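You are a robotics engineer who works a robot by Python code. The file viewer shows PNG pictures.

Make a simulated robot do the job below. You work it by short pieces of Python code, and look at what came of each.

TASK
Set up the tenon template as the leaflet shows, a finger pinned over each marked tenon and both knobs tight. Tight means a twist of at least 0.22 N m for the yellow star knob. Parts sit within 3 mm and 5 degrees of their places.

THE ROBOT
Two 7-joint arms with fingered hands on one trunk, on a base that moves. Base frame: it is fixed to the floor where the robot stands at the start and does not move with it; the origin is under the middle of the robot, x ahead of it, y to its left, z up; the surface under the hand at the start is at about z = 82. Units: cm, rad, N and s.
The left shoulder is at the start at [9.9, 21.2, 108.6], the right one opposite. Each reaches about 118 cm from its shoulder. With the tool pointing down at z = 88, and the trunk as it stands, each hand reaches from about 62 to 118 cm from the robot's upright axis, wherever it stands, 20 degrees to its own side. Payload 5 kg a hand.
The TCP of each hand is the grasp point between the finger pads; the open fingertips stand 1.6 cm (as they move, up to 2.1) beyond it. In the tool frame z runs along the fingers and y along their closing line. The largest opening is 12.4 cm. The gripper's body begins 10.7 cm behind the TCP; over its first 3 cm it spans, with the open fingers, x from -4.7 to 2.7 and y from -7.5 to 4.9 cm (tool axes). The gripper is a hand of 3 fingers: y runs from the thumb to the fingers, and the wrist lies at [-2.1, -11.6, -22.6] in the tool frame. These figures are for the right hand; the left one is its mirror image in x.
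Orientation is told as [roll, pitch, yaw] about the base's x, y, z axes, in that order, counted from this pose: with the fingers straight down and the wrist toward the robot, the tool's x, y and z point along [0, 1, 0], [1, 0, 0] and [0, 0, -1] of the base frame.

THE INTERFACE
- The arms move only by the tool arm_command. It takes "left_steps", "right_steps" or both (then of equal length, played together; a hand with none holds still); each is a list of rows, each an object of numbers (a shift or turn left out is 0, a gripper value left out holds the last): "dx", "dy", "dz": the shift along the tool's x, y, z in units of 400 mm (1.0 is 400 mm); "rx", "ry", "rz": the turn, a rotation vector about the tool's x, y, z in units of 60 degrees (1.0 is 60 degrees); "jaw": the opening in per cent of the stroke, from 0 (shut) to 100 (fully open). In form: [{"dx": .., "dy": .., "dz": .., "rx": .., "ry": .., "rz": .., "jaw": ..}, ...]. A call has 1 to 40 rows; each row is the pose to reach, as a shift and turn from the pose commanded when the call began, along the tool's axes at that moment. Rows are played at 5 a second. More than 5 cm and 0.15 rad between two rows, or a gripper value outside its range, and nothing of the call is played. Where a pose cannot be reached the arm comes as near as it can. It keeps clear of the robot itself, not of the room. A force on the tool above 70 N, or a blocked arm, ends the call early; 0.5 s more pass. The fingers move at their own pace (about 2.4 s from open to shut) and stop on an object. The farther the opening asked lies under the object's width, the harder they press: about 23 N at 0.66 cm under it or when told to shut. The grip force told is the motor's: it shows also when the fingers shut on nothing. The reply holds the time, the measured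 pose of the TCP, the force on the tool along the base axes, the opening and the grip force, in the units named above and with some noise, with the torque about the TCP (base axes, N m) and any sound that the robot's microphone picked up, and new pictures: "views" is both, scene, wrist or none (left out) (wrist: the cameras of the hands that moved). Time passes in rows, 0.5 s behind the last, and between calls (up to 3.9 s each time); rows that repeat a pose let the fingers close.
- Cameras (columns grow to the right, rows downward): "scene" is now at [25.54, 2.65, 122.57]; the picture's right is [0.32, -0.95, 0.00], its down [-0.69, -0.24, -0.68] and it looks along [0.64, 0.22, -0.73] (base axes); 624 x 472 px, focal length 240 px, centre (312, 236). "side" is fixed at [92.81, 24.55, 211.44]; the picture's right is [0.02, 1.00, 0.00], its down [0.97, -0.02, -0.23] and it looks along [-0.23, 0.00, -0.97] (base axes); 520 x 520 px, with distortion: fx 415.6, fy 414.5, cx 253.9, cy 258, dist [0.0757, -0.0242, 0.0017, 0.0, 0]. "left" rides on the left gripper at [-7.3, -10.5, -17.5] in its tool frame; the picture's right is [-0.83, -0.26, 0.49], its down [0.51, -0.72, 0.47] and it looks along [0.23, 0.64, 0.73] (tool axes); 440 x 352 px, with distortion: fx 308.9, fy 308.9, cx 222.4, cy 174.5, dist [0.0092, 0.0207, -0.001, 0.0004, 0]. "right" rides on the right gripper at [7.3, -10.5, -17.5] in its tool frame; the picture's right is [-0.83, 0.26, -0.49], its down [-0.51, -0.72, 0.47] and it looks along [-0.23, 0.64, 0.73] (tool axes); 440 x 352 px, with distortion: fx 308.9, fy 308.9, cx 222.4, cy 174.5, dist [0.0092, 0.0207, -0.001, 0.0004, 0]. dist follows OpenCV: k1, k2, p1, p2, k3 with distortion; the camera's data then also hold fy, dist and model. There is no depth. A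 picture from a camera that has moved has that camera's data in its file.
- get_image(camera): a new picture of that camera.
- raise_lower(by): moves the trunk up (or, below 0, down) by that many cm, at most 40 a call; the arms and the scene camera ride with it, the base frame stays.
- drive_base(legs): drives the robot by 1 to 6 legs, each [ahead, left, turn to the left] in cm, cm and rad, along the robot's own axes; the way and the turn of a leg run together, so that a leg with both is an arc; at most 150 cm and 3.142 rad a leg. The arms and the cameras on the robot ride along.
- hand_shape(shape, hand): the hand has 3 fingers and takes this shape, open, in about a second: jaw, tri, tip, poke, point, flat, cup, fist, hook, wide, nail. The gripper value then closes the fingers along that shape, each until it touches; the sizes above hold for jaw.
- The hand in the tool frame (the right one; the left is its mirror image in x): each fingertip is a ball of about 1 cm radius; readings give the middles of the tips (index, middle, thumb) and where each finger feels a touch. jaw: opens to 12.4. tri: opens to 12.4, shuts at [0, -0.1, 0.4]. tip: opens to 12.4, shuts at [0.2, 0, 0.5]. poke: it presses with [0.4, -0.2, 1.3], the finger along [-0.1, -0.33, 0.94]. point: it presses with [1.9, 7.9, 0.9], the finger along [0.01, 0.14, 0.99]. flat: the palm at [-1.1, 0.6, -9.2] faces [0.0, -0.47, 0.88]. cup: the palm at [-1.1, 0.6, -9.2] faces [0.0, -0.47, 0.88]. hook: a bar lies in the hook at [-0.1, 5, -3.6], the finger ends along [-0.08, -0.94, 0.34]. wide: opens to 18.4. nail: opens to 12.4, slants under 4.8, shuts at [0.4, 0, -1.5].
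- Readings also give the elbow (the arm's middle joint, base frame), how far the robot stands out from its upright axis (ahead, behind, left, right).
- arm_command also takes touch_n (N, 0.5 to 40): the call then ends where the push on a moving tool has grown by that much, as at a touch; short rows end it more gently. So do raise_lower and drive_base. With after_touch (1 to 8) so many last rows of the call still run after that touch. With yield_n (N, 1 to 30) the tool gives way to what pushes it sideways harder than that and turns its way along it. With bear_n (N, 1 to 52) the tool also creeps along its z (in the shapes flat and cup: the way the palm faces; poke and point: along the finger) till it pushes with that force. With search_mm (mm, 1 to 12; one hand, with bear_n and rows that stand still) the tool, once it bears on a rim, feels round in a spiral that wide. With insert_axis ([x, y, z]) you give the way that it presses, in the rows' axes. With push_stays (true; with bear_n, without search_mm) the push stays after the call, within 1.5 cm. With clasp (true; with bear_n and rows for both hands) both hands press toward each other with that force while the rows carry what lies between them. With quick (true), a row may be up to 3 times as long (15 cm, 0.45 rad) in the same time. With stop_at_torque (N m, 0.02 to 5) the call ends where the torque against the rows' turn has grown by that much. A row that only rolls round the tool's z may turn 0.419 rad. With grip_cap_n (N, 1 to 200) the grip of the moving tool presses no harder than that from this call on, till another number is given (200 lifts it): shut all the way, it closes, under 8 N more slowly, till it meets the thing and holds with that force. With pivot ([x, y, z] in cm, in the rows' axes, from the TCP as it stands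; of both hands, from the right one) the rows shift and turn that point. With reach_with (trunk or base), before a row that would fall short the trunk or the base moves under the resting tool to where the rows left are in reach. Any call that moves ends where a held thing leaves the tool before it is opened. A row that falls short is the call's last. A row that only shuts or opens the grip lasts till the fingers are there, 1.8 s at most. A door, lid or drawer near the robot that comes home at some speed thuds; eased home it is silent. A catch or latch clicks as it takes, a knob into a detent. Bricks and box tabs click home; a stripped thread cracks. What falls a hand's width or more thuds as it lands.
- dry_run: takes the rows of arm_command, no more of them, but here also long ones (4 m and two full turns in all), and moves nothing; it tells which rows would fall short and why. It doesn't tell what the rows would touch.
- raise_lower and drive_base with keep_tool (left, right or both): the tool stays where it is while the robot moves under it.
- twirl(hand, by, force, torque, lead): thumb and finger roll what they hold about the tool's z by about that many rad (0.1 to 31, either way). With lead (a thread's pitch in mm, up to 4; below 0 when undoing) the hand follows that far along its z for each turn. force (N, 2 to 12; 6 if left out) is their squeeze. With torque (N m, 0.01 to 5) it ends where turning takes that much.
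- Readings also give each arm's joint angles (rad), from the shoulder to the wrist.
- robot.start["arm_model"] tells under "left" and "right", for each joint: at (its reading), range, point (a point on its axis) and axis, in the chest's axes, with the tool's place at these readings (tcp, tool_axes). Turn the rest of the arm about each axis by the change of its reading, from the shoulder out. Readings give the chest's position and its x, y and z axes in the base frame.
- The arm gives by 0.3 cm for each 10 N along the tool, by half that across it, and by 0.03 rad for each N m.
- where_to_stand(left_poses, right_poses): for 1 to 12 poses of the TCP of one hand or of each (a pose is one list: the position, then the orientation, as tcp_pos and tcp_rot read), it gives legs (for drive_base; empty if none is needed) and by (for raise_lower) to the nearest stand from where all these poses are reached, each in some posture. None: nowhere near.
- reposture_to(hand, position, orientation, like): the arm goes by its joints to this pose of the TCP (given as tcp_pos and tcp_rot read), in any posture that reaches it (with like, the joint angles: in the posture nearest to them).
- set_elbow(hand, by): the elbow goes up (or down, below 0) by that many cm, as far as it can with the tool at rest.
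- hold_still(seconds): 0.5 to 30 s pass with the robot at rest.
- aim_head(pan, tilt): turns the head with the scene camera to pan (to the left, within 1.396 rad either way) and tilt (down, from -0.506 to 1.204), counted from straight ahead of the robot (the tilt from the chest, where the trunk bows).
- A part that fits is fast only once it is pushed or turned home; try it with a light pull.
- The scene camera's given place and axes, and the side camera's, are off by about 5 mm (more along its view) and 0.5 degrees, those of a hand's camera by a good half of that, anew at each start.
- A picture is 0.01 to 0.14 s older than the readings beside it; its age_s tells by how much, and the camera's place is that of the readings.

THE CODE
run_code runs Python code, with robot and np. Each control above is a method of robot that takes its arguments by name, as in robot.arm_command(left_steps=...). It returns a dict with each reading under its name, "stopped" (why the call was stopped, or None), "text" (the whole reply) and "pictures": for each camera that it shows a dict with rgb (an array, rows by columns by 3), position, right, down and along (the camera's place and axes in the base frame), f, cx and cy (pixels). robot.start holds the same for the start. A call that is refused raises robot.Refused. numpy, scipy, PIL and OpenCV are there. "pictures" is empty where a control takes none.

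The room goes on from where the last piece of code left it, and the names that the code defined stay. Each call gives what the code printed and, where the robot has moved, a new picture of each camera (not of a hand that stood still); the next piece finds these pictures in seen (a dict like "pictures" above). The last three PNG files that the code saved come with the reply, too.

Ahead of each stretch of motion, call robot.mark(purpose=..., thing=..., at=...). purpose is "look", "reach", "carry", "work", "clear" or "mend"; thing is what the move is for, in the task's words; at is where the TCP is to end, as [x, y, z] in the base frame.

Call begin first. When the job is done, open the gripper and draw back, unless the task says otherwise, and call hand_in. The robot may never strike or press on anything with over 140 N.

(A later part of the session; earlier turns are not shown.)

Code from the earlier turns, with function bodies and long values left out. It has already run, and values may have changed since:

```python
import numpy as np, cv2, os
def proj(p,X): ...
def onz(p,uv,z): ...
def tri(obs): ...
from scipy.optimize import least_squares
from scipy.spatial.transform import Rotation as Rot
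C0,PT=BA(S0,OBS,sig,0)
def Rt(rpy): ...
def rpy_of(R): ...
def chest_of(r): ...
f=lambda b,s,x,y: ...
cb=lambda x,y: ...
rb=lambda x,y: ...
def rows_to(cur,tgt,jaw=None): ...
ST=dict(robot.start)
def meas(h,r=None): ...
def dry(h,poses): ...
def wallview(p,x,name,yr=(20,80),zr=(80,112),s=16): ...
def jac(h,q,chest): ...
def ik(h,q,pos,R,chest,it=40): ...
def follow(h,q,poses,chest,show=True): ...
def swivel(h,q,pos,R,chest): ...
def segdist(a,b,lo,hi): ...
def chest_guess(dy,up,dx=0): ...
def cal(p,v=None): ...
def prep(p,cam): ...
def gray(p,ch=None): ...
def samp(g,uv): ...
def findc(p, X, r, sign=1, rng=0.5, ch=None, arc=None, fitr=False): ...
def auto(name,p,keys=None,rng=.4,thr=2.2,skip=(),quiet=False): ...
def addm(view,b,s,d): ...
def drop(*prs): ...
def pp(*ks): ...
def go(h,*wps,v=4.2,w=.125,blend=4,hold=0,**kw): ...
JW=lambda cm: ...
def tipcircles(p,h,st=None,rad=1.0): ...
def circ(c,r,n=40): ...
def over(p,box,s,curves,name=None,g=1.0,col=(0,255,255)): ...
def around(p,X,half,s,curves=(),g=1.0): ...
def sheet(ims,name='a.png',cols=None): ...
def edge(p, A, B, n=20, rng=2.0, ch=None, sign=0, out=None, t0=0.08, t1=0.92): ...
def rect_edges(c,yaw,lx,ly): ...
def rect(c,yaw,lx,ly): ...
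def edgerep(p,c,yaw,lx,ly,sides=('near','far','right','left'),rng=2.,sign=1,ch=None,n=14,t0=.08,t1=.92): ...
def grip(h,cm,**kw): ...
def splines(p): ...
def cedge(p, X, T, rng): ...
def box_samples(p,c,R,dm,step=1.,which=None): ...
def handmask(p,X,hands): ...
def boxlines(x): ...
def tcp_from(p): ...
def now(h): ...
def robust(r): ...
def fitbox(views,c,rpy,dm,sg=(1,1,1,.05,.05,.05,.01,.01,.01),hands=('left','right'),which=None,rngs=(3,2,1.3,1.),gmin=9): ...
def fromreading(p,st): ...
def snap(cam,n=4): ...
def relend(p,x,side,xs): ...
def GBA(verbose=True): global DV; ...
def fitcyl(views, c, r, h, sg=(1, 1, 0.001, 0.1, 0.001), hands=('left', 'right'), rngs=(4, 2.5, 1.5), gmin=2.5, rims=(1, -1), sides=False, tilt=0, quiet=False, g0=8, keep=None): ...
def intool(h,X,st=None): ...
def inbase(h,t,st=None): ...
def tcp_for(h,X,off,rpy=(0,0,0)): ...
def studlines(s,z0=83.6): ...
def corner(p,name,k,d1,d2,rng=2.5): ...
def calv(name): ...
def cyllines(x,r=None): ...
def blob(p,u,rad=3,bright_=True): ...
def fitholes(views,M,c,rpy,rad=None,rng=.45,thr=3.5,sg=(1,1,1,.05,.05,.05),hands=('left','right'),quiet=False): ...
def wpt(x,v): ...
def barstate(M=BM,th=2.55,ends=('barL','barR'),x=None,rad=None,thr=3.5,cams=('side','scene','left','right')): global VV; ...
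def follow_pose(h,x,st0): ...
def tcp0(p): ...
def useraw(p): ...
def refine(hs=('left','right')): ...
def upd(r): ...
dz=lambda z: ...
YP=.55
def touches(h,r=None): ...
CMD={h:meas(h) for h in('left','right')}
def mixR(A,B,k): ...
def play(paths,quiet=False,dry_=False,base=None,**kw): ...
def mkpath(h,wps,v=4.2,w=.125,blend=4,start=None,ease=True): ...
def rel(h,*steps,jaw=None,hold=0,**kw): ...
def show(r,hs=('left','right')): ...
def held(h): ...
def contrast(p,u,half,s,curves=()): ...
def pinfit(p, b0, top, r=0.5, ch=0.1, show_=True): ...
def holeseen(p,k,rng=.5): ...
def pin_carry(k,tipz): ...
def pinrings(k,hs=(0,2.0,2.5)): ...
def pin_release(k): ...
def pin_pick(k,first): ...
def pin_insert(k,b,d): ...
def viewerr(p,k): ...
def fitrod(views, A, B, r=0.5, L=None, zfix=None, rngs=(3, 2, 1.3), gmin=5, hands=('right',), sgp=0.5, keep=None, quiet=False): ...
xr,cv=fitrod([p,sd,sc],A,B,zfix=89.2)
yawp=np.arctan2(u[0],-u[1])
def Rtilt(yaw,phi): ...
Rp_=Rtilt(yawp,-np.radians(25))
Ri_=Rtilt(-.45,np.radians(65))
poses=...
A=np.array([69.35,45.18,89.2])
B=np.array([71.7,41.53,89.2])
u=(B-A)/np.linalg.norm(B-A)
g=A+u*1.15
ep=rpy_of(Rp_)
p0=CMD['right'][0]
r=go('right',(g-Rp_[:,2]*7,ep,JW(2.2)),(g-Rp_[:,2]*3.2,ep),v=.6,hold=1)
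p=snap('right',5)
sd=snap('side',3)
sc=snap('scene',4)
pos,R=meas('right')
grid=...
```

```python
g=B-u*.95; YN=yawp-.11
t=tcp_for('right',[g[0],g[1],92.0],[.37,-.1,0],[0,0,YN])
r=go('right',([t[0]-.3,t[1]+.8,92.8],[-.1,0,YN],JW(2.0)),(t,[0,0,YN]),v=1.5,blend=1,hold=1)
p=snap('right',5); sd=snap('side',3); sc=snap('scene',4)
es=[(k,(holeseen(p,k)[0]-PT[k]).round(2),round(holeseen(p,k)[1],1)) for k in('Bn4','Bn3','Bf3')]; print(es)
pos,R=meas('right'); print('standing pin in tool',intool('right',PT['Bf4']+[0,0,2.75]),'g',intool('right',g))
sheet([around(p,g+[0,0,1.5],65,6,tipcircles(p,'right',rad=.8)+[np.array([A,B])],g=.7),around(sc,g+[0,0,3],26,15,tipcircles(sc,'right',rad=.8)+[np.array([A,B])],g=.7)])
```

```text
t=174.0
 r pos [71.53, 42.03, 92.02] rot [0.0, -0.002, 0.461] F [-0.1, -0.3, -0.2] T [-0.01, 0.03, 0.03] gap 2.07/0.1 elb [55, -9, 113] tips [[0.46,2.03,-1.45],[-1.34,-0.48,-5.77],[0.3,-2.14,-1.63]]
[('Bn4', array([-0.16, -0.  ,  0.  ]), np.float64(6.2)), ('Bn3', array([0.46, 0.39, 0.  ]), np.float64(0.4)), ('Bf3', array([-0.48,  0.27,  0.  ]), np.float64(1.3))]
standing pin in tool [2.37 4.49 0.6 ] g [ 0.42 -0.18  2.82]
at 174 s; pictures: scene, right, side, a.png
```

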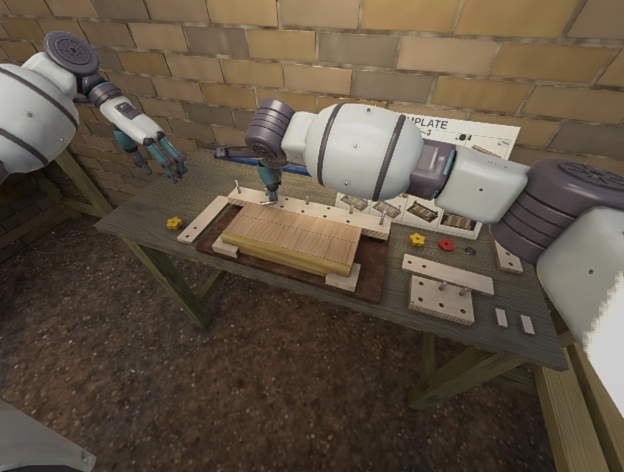

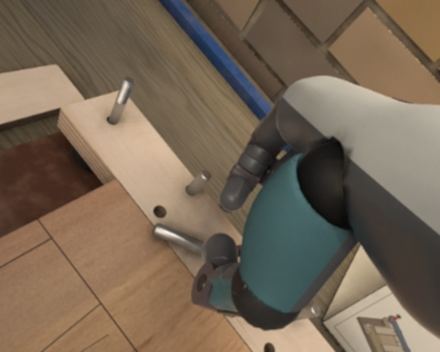

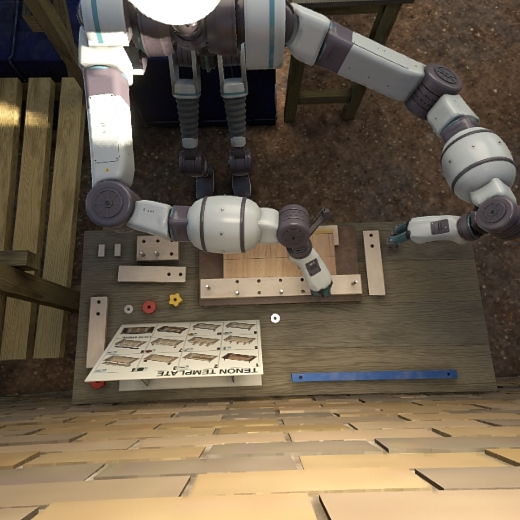

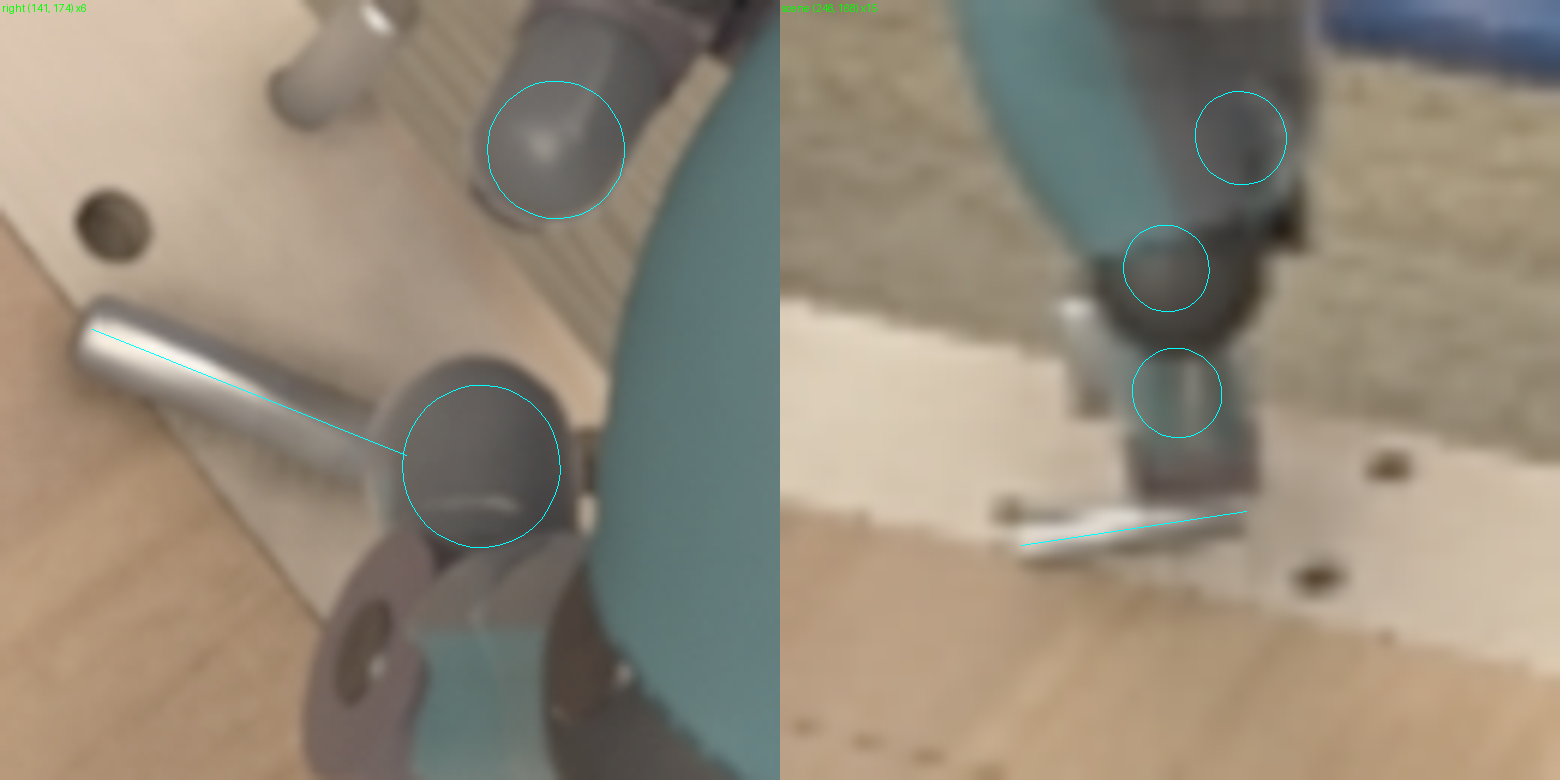

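```python
r=rel('right',(-.05,0,-.8),(-.08,0,-1.6),(-.08,0,-2.2),(-.08,0,-2.7),touch_n=4)
r=rel('right',(0,0,0),hold=5,bear_n=3)
p=snap('right',4); im1=around(p,meas('right')[0],55,6,g=.7)
if ST['right_contact_force'][2]>1.2 and ST['right_tcp_pos'][2]<89.0:
    r=rel('right',(0,0,0),jaw=0,hold=6,bear_n=3,grip_cap_n=5)
    p=snap('right',4); sheet([im1,around(p,meas('right')[0],55,6,g=.7)])
else: im1.save('a.png')
```

```text
t=175.5
 r pos [71.47, 42.21, 89.38] rot [-0.001, -0.002, 0.461] F [0.2, -0.5, -0.2] T [0.01, 0.03, 0.0] gap 2.07/0.1 elb [55, -9, 111] tips [[0.46,2.03,-1.45],[-1.34,-0.48,-5.77],[0.3,-2.14,-1.63]]
t=177.0
 r pos [71.41, 42.18, 88.59] rot [-0.0, -0.002, 0.462] F [0.1, 0.2, -0.6] T [0.01, 0.0, 0.04] gap 2.07/0.1 elb [55, -9, 111] tips [[0.46,2.03,-1.45],[-1.34,-0.48,-5.77],[0.3,-2.14,-1.63]]
  | right_mean force: [0.02, 0.06, 0.03]
at 177 s; pictures: scene, right, side, a.png
```

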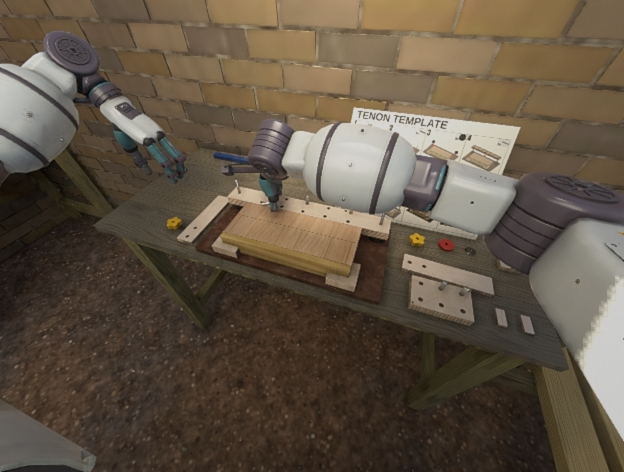

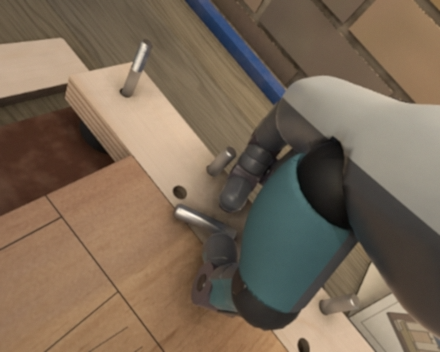

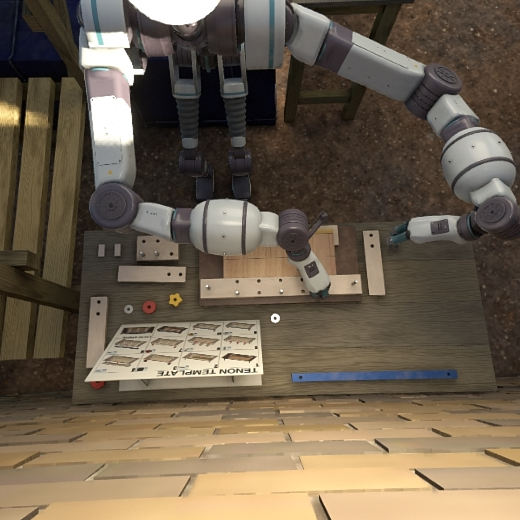

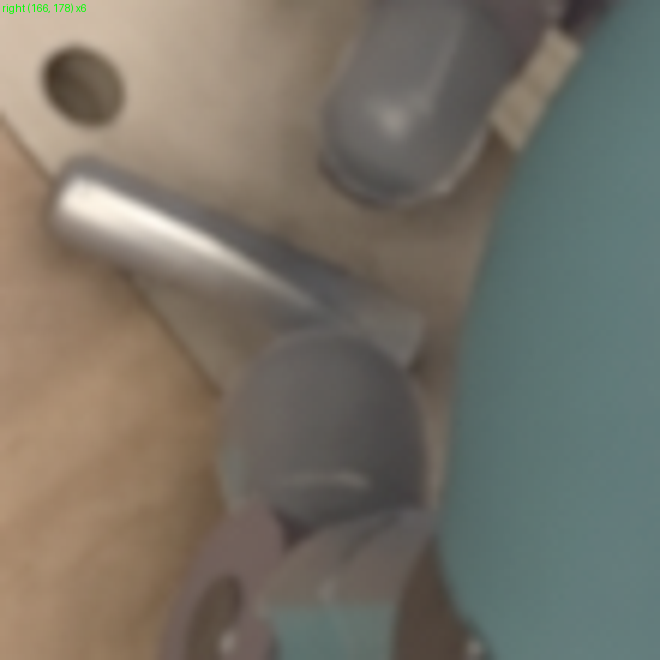

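```python
r=rel('right',(0,0,0),hold=7,bear_n=3)
p=snap('right',4); im1=around(p,meas('right')[0],55,6,g=.7)
if r['right_mean force'][2]>.8 or r['right_contact_force'][2]>1.5:
    r=rel('right',(0,0,0),jaw=0,hold=6,bear_n=3,grip_cap_n=5)
    p=snap('right',4); sheet([im1,around(p,meas('right')[0],55,6,g=.7)])
else: im1.save('a.png')
```

```text
t=179.0
 r pos [71.47, 42.23, 88.41] rot [0.002, -0.006, 0.46] F [1.0, 0.9, 5.0] T [0.08, -0.02, 0.0] gap 1.97/0.0 elb [55, -9, 111] tips [[0.51,2.01,-1.37],[-1.34,-0.48,-5.77],[0.3,-2.14,-1.63]]
  | right_mean force: [0.64, 0.03, 2.67] | right_touch: [[1.04, 1.37, -0.42], -, -]
t=181.4
 r pos [71.52, 42.08, 88.26] rot [0.001, -0.005, 0.462] F [0.0, 0.9, 3.0] T [0.05, 0.0, 0.01] gap 0.51/5.0 elb [55, -9, 111] tips [[0.55,0.98,-1.55],[-1.33,-0.38,-6.84],[0.33,-1.44,-1.69]]
  | right_mean force: [0.73, 0.42, 2.51] | right_touch: [[0.61, 0.64, -0.77], -, [0.4, -0.58, -1.31]]
at 181 s; pictures: scene, right, side, a.png
```

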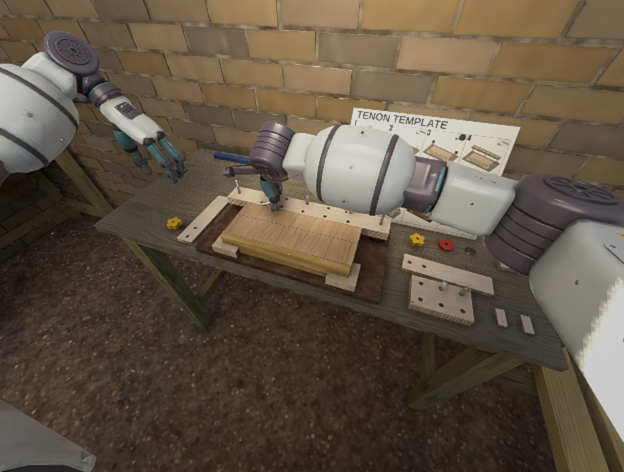

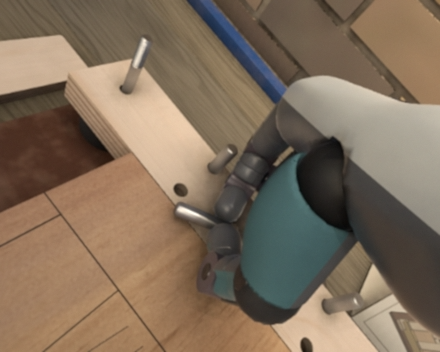

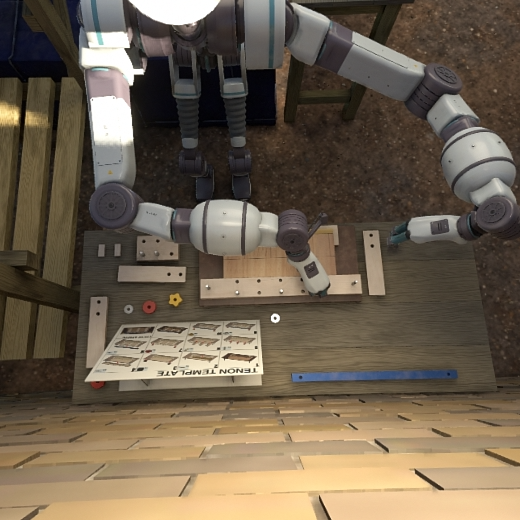

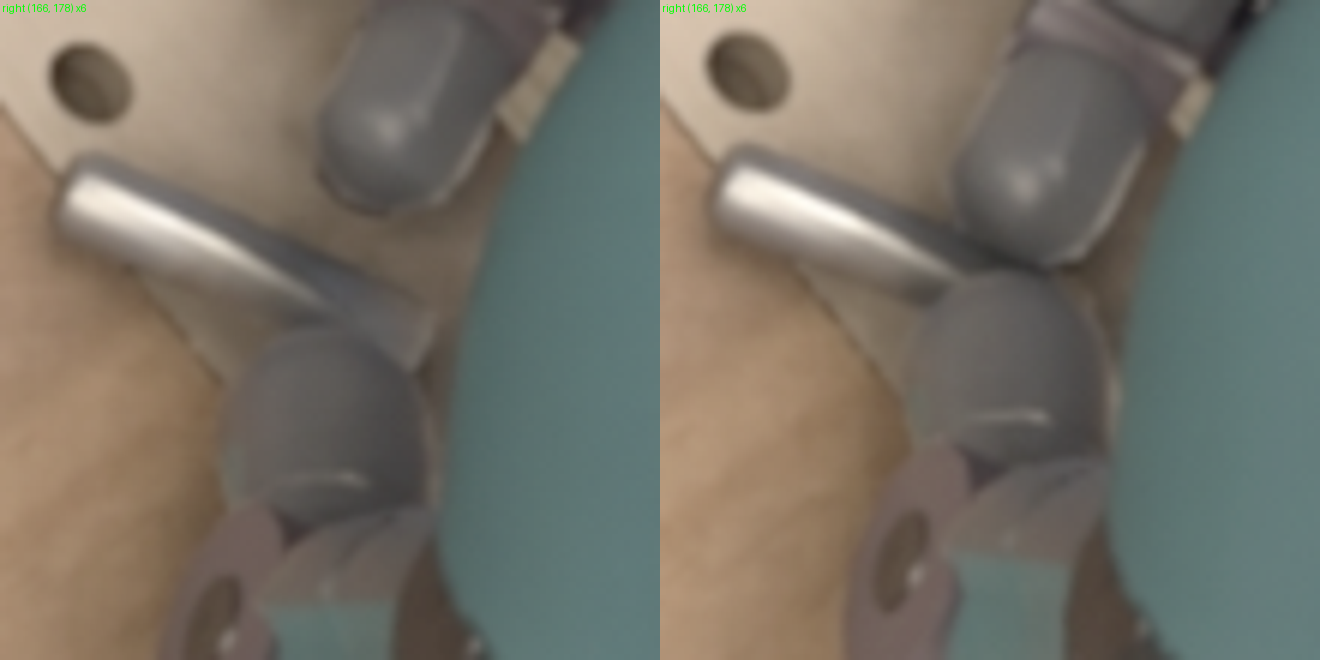

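```python
r=rel('right',(0,0,.8),(0,0,1.6),hold=1)
p=snap('right',4); sc=snap('scene',4)
sheet([around(p,meas('right')[0],55,6,g=.7),around(sc,meas('right')[0],20,16.5,g=.7)])
```

```text
t=182.2
 r pos [71.4, 42.05, 89.49] rot [-0.0, -0.001, 0.461] F [-0.4, 0.6, -1.1] T [-0.02, 0.01, 0.0] gap 0.44/5.7 elb [55, -9, 112] tips [[0.55,0.98,-1.55],[-1.33,-0.38,-6.84],[0.26,-1.45,-1.64]]
  | right_touch: [[0.12, 0.22, -0.78], -, [0.26, -0.57, -1.09]]
at 182 s; pictures: scene, right, side, a.png
```

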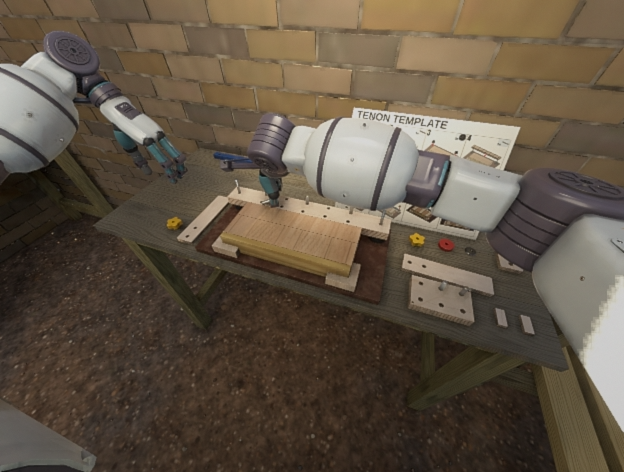

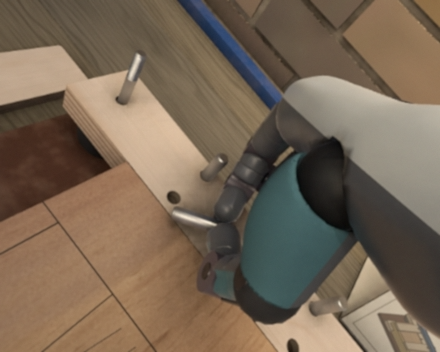

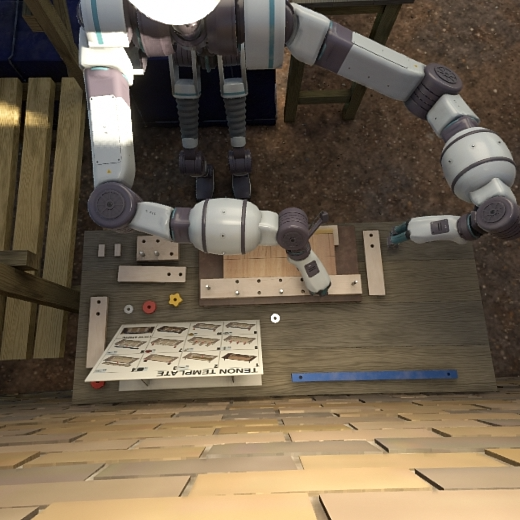

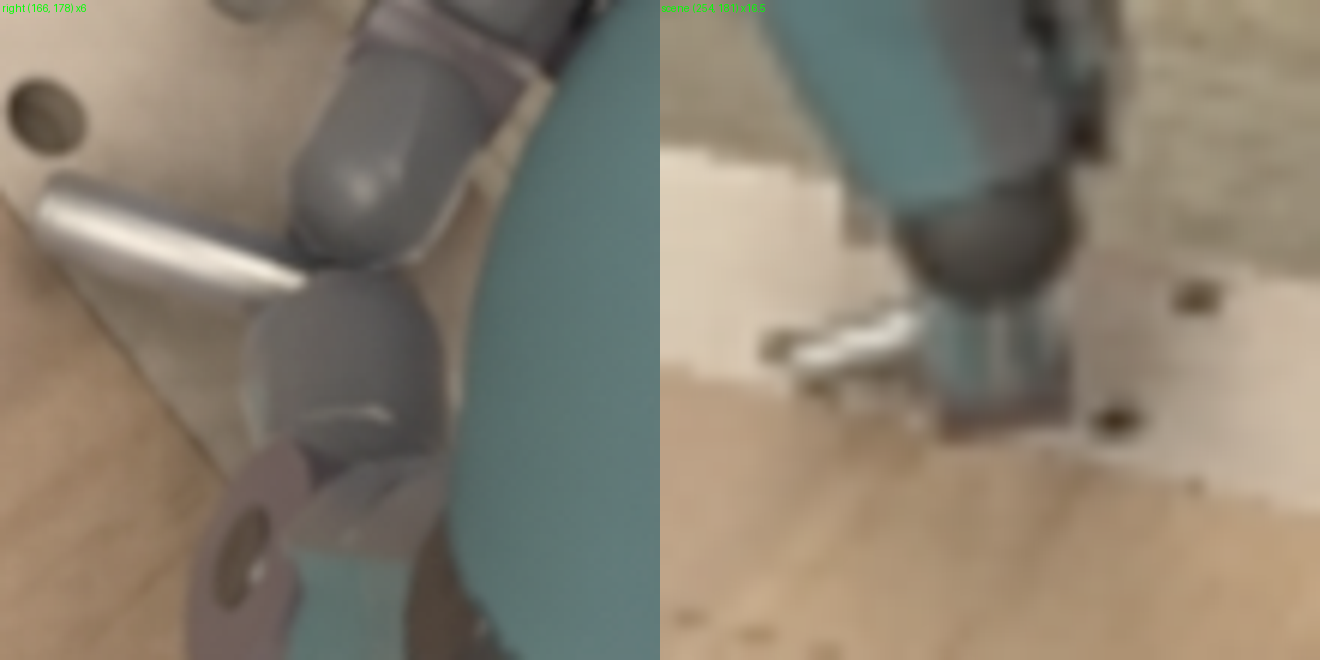

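```python
r=upd(robot.hand_shape(shape='tip',hand='left')); CMD['left']=meas('left')
PHr=np.radians(55); Rr=Rtilt(0,PHr); pin_t=np.array([.3,-.17,-.9]); HP=np.array([63.8,33,91.6]); tr=HP-Rr@pin_t
ud=Rr@np.array([np.cos(.23),0,np.sin(.23)]); print(ud)
phl=-np.arccos(ud[2]); Rl=Rtilt(0,phl); print(Rl[:,2],rpy_of(Rl),rpy_of(Rr))
tl=HP+ud*7.5
p0=CMD['right'][0]
pr=mkpath('right',[([p0[0],p0[1],91.6],[0,0,YN]),([66,37.5,92.3],[.35,0,.25]),(tr,rpy_of(Rr))],v=1.5,w=.08,blend=1)
pl=mkpath('left',[([63,58,101],[-.3,0,-.7],JW(2.2)),(tl+[0,5,4],rpy_of(Rl)),(tl,rpy_of(Rl))],v=3)
print(len(pr),len(pl),play({'left':pl,'right':pr},dry_=True))
robot.mark(purpose='mend',thing='fallen pin',at=tr.round(1).tolist())
r=play({'left':pl+[pl[-1]],'right':pr+[pr[-1]]})
pR=snap('right',5); pL=snap('left',5); sc=snap('scene',4); sd=snap('side',3)
c=inbase('right',pin_t); ln=[np.array([c-ud*.95,c+ud*3.4])]
sheet([around(pR,c+ud,45,5.5,ln,g=.7),around(pL,c+ud,45,5.5,ln,g=.7),around(sc,c+ud,20,12.3,ln,g=.7),around(sd,c+ud,20,12.3,ln,g=.7)],cols=2)
```

```text
[0.   0.75 0.67]
[ 0.   -0.75 -0.67] [-0.84  0.    0.  ] [0.96 0.   0.  ]
17 19 every row is in reach
t=188.9
 l pos [63.68, 38.61, 96.56] rot [-0.844, -0.001, -0.003] F [-0.4, 0.2, 0.9] T [-0.01, -0.02, 0.02] gap 2.02/0.1 elb [14, 78, 111] tips [[-0.15,2.15,0.46],[1.33,-0.44,-5.7],[0.01,-2.2,0.4]]
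 r pos [63.84, 33.8, 90.89] rot [0.96, 0.001, 0.0] F [0.0, -0.4, -0.9] T [0.02, -0.01, -0.03] gap 0.38/5.0 elb [44, -28, 92] tips [[0.55,0.98,-1.55],[-1.29,-0.45,-6.87],[0.26,-1.45,-1.64]]
  | right_touch: [[0.2, 0.18, -0.76], -, [0.29, -0.76, -1.03]]
at 189 s; pictures: scene, right, left, side, a.png
```

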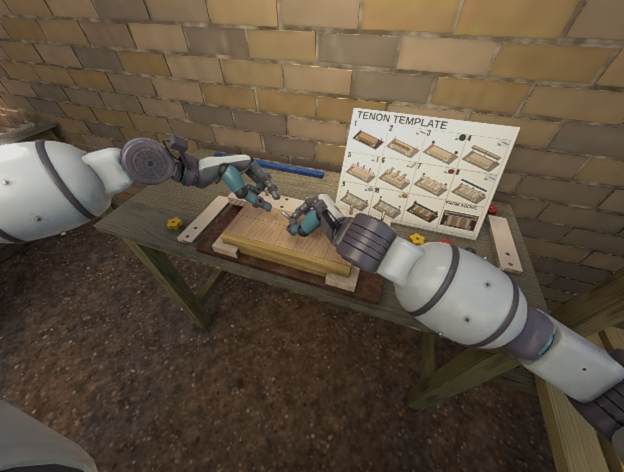

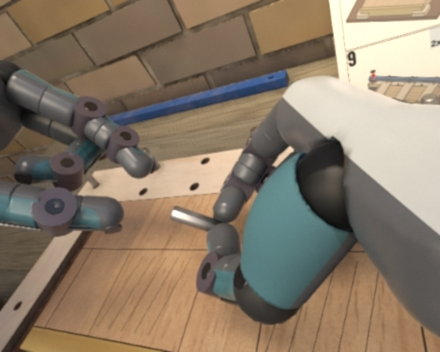

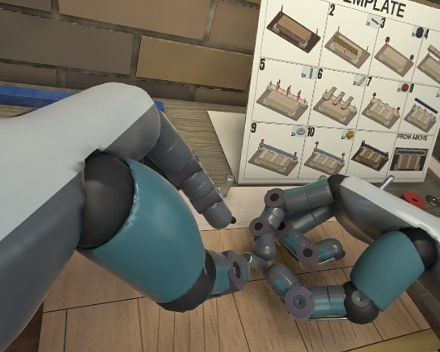

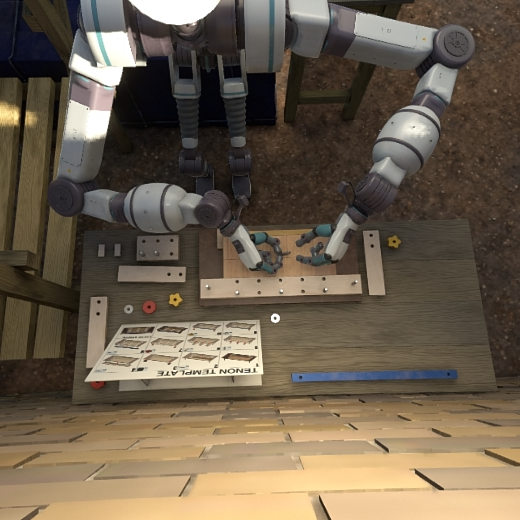

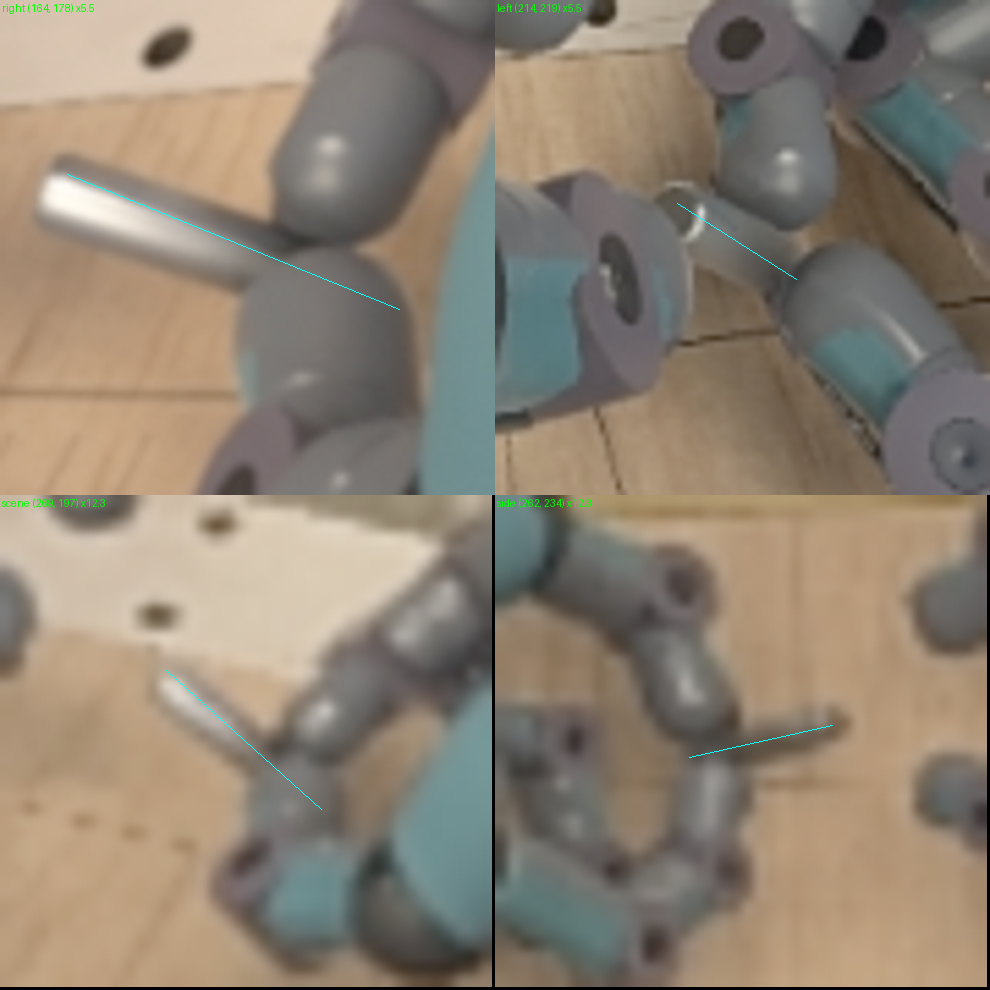

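```python
E0=tri([(pR,f((164,178),5.5,55,192)),(pL,f((214,219),5.5,679-495,211)),(sc,f((269,197),12.3,158,673-495)),(sd,f((262,234),12.3,838-495,720-495))]); print(E0)
E=E0[0]
xr,cv=fitrod([pR,pL,sc,sd],E,E-ud*2.3,L=2.3,hands=(),keep=lambda p,X:np.arange(len(X))<31,gmin=4)
E=xr[:3]; ud2=(xr[:3]-xr[3:])/2.3; print(E,ud2,'in left tool',intool('left',E),meas('left')[1].T@ud2,'in right tool',intool('right',E),meas('right')[1].T@ud2)
sheet([around(pR,E-ud,30,8,cv['right'],g=.7),around(pL,E-ud,30,8,cv['left'],g=.7),around(sc,E-ud,10,24,cv['scene'],g=.7),around(sd,E-ud,10,24,cv['side'],g=.7)],cols=4)
```

```text
(array([63.5 , 35.86, 93.93]), [array([ 0. , -1.2]), array([-0.8,  0.6]), array([0.1, 0.1]), array([-0.1, -0.1])])
rod [63.44 35.9  93.96] [63.52 34.12 92.51] L 2.30 dir [0.036, -0.775, -0.631] [(27, 0.28), (27, 0.23), (17, 0.1), (28, 0.6)]
[63.44 35.9  93.96] [-0.04  0.77  0.63] in left tool [ 0.14 -0.23  3.75] [ 0.04 -0.04 -1.  ] in right tool [ 3.72 -0.4  -0.03] [ 0.96 -0.04  0.27]
at 189 s; pictures: a.png
```

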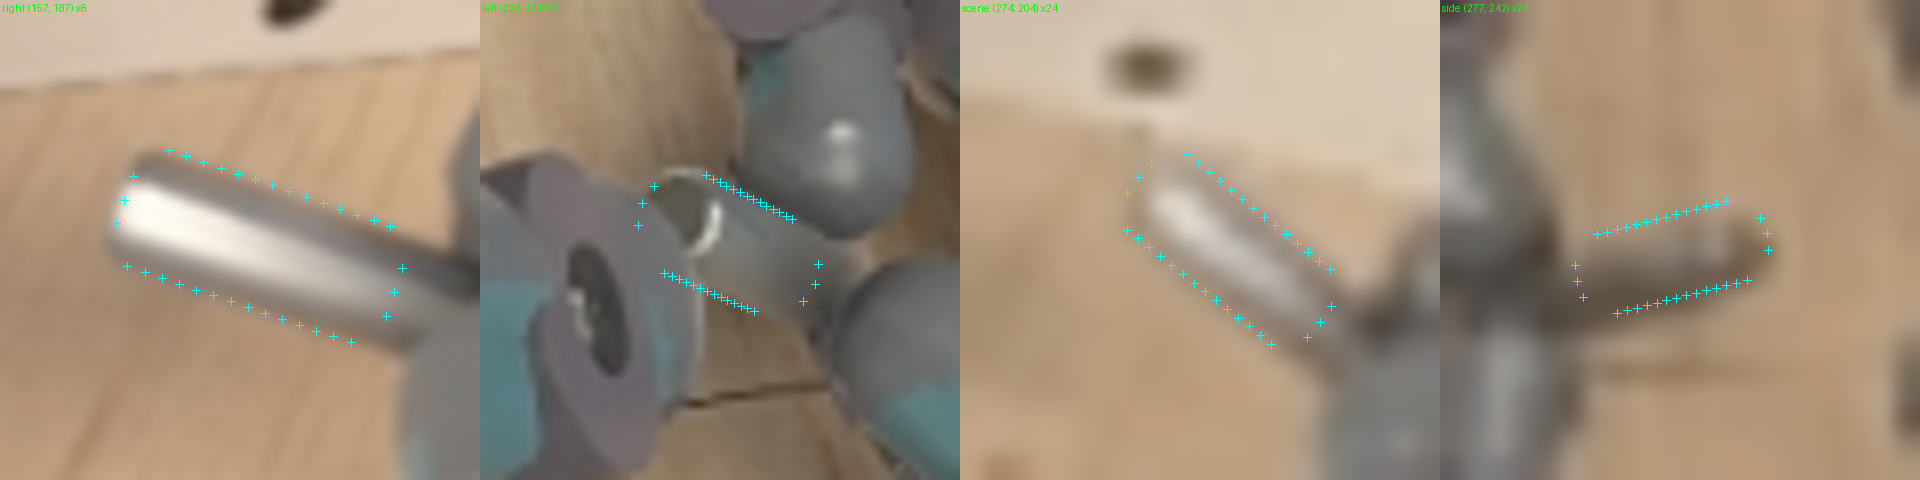

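```python
pos,R=meas('left'); z=-ud2; ax_=np.cross(R[:,2],z); Rn=Rot.from_rotvec(ax_).as_matrix()@R
tl=E-Rn@np.array([-.12,-.05,-.42]); d=tl-pos
r=rel('left',np.r_[d-z*np.dot(d,z)*.7,ax_],np.r_[d-z*np.dot(d,z)*.35,ax_],np.r_[d-z*.5,ax_],np.r_[d,ax_],hold=1)
pR=snap('right',5); pL=snap('left',5); sc=snap('scene',4); sd=snap('side',3)
xr,cv=fitrod([pL],E,E-ud2*2.3,L=2.3,hands=(),keep=lambda p,X:(np.arange(len(X))<31),gmin=4,sgp=.15)
print('end in left tool',intool('left',xr[:3]),intool('left',E),'pinch point',intool('left',xr[:3]-ud2*.9))
tc=lambda p:tipcircles(p,'left',rad=.85)+[np.array([E,E-ud2*3])]
sheet([around(pR,E-ud,45,5.3,tc(pR),g=.7),around(pL,E-ud,45,5.3,tc(pL)+cv['left'],g=.7),around(sc,E-ud,15,16,tc(sc),g=.7),around(sd,E-ud,15,16,tc(sd),g=.7)],cols=4)
```

```text
t=190.1
 l pos [63.57, 35.64, 93.73] rot [-0.882, -0.025, 0.023] F [-0.6, -0.4, 0.0] T [0.0, 0.02, 0.01] gap 2.02/0.1 elb [14, 78, 108] tips [[-0.15,2.15,0.46],[1.33,-0.44,-5.7],[0.01,-2.2,0.4]]
rod [63.5  35.97 93.94] [63.53 34.17 92.51] L 2.30 dir [0.015, -0.782, -0.623] [(28, 0.08)]
end in left tool [ 0.05 -0.06 -0.39] [-0.01 -0.11 -0.36] pinch point [ 0.05 -0.06  0.51]
at 190 s; pictures: scene, left, side, a.png
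```

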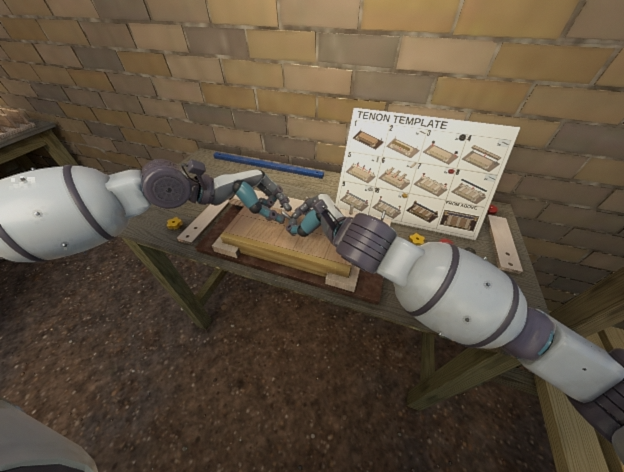

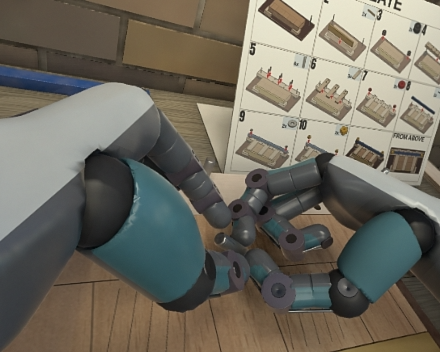

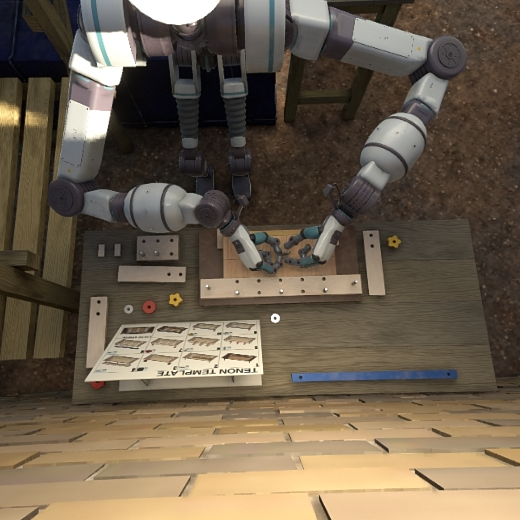

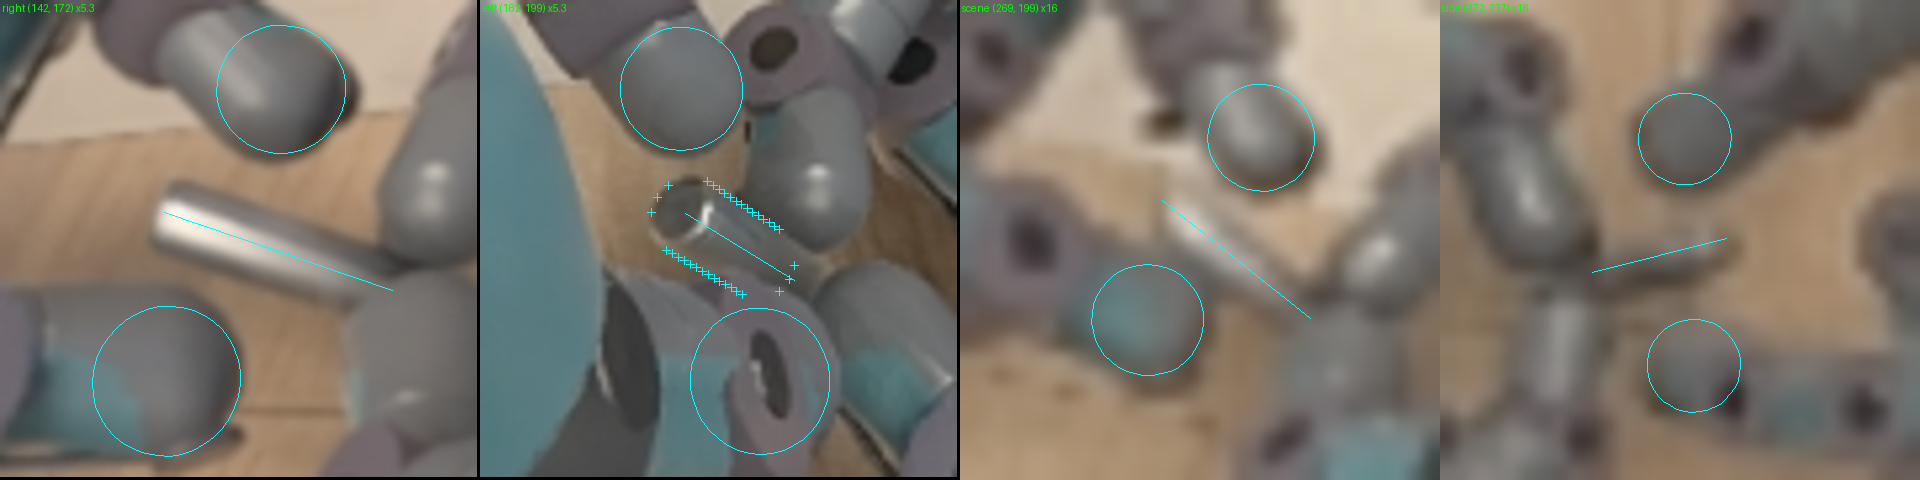

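```python
pos,R=meas('left'); d=R@np.array([.16,0,.05])
r=rel('left',d,quiet=True)
r=grip('left',0,grip_cap_n=11)
pL=snap('left',5); pR=snap('right',4); print(touches('right'))
tl_=touches('left')
sheet([around(pR,E-ud,45,6,g=.7),around(pL,E-ud,45,6,g=.7)])
```

```text
t=192.2
 l pos [63.61, 35.6, 93.54] rot [-0.882, -0.023, 0.024] F [0.2, -0.1, 0.0] T [-0.01, -0.01, 0.0] gap 0.59/11.2 elb [14, 78, 108] tips [[-0.27,1.04,0.44],[1.31,-0.5,-6.27],[0.0,-1.44,0.24]]
  | left_mean force: [0.06, -0.05, -0.04] | left_touch: [[-0.21, 0.56, 0.53], -, [-0.1, -0.51, 0.3]]
[array([ 0.21,  0.23, -0.81]), None, array([ 0.33, -0.71, -1.17])]
at 192 s; pictures: scene, left, side, a.png
```

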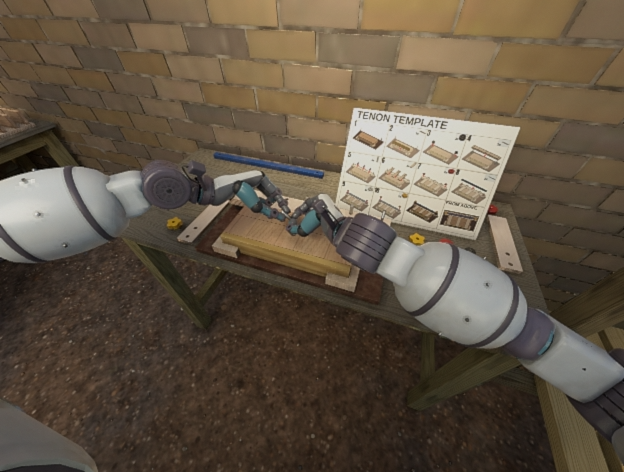

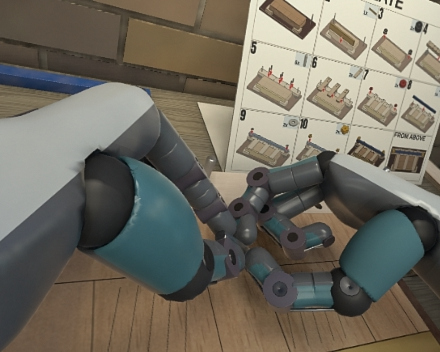

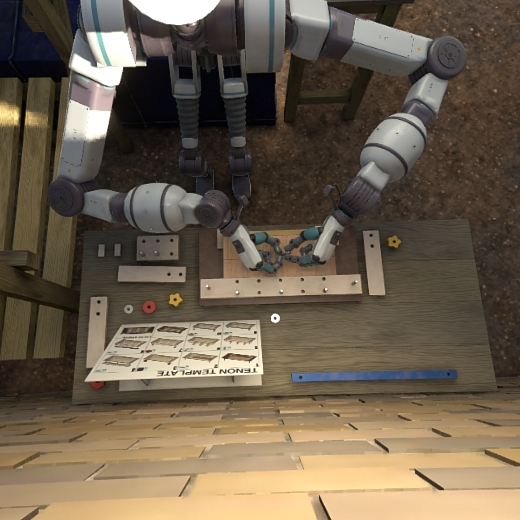

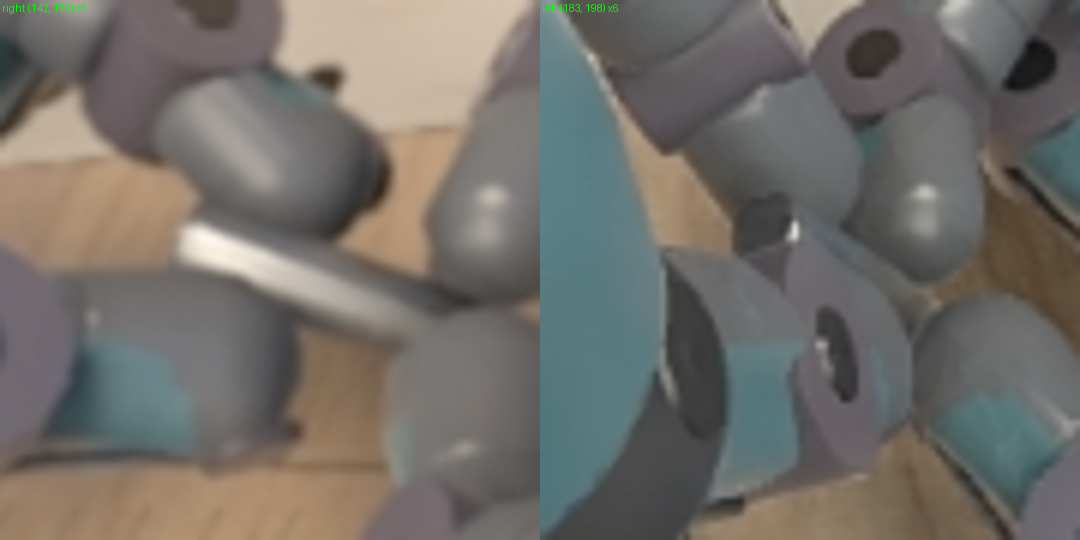

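```python
r=grip('right',2.4)
if held('left'):
    pos,R=CMD['right']; er=rpy_of(R); pl0,Rl0=CMD['left']
    YL=-.55; H_=PT['Bn4']; tipzL=4.35-.45
    t=tcp_for('left',[H_[0],H_[1],H_[2]+1.5],[-.15,0,tipzL],[0,0,YL])
    pr=mkpath('right',[(pos-R[:,2]*4+[0,0,.5],er),([62,15,98],[.5,0,.25]),([61,-4,96.5],[0,0,YP])],v=3.2,blend=2)
    pl=mkpath('left',[(pl0-Rl0[:,2]*3.5,rpy_of(Rl0)),([t[0]-2,t[1]-2,97.5],[-.15,0,YL+.1]),(t,[0,0,YL])],v=1.6,w=.09,blend=1.5)
    pl=[(pl0,Rl0,None)]*2+pl
    robot.mark(purpose='carry',thing='pin',at=t.round(1).tolist())
    r=play({'left':pl+[pl[-1]],'right':pr})
    pL=snap('left',5); sc=snap('scene',5); sd=snap('side',3)
    tc=touches('left'); c=(tc[0]+tc[2])/2
    b,cv=pinfit(pL,[c[0],c[1],tipzL],[c[0],c[1],-.45]); e=viewerr(pL,'Bn4'); d=PT['Bn4']+e-inbase('left',b); print(d)
    ln=[circ(inbase('left',b),.48),circ(inbase('left',[c[0],c[1],-.45]),.48),circ(H_,.5)]
    sheet([contrast(pL,[238,244],32,9,cv+ln),contrast(sc,proj(sc,inbase('left',b))[0],11,26,ln)])
```

```text
t=193.9
 r pos [63.84, 33.8, 90.9] rot [0.96, 0.001, 0.0] F [0.3, -0.8, -0.6] T [0.0, 0.02, -0.02] gap 2.51/0.0 elb [44, -28, 92] tips [[0.44,2.11,-1.48],[-1.32,-0.42,-5.73],[0.31,-2.27,-1.72]]
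  | right_mean force: [-0.13, 0.1, -0.09]
t=198.3
 l pos [70.79, 46.34, 94.22] rot [-0.002, 0.001, -0.549] F [-0.2, -0.5, -0.9] T [-0.02, -0.01, 0.0] gap 0.44/10.5 elb [24, 74, 105] tips [[-0.27,1.04,0.44],[1.33,-0.31,-7.12],[-0.04,-1.38,0.27]]
 r pos [60.91, -4.0, 96.71] rot [0.001, 0.003, 0.55] F [0.4, -0.5, 0.2] T [-0.01, 0.01, 0.01] gap 2.51/0.0 elb [33, -52, 115] tips [[0.44,2.11,-1.48],[-1.32,-0.42,-5.73],[0.31,-2.27,-1.72]]
  | left_touch: [[-0.28, 0.41, 0.53], -, [-0.07, -0.44, 0.37]]
pin end [ 0.08 -0.03  3.9 ] n 16 res 0.19
view err [[0.06, 0.01, 0.0], [0.06, 0.01, 0.0], [0.02, 0.01, 0.0]]
[ 0.15 -0.28 -1.61]
at 198 s; pictures: scene, right, left, side, a.png
```

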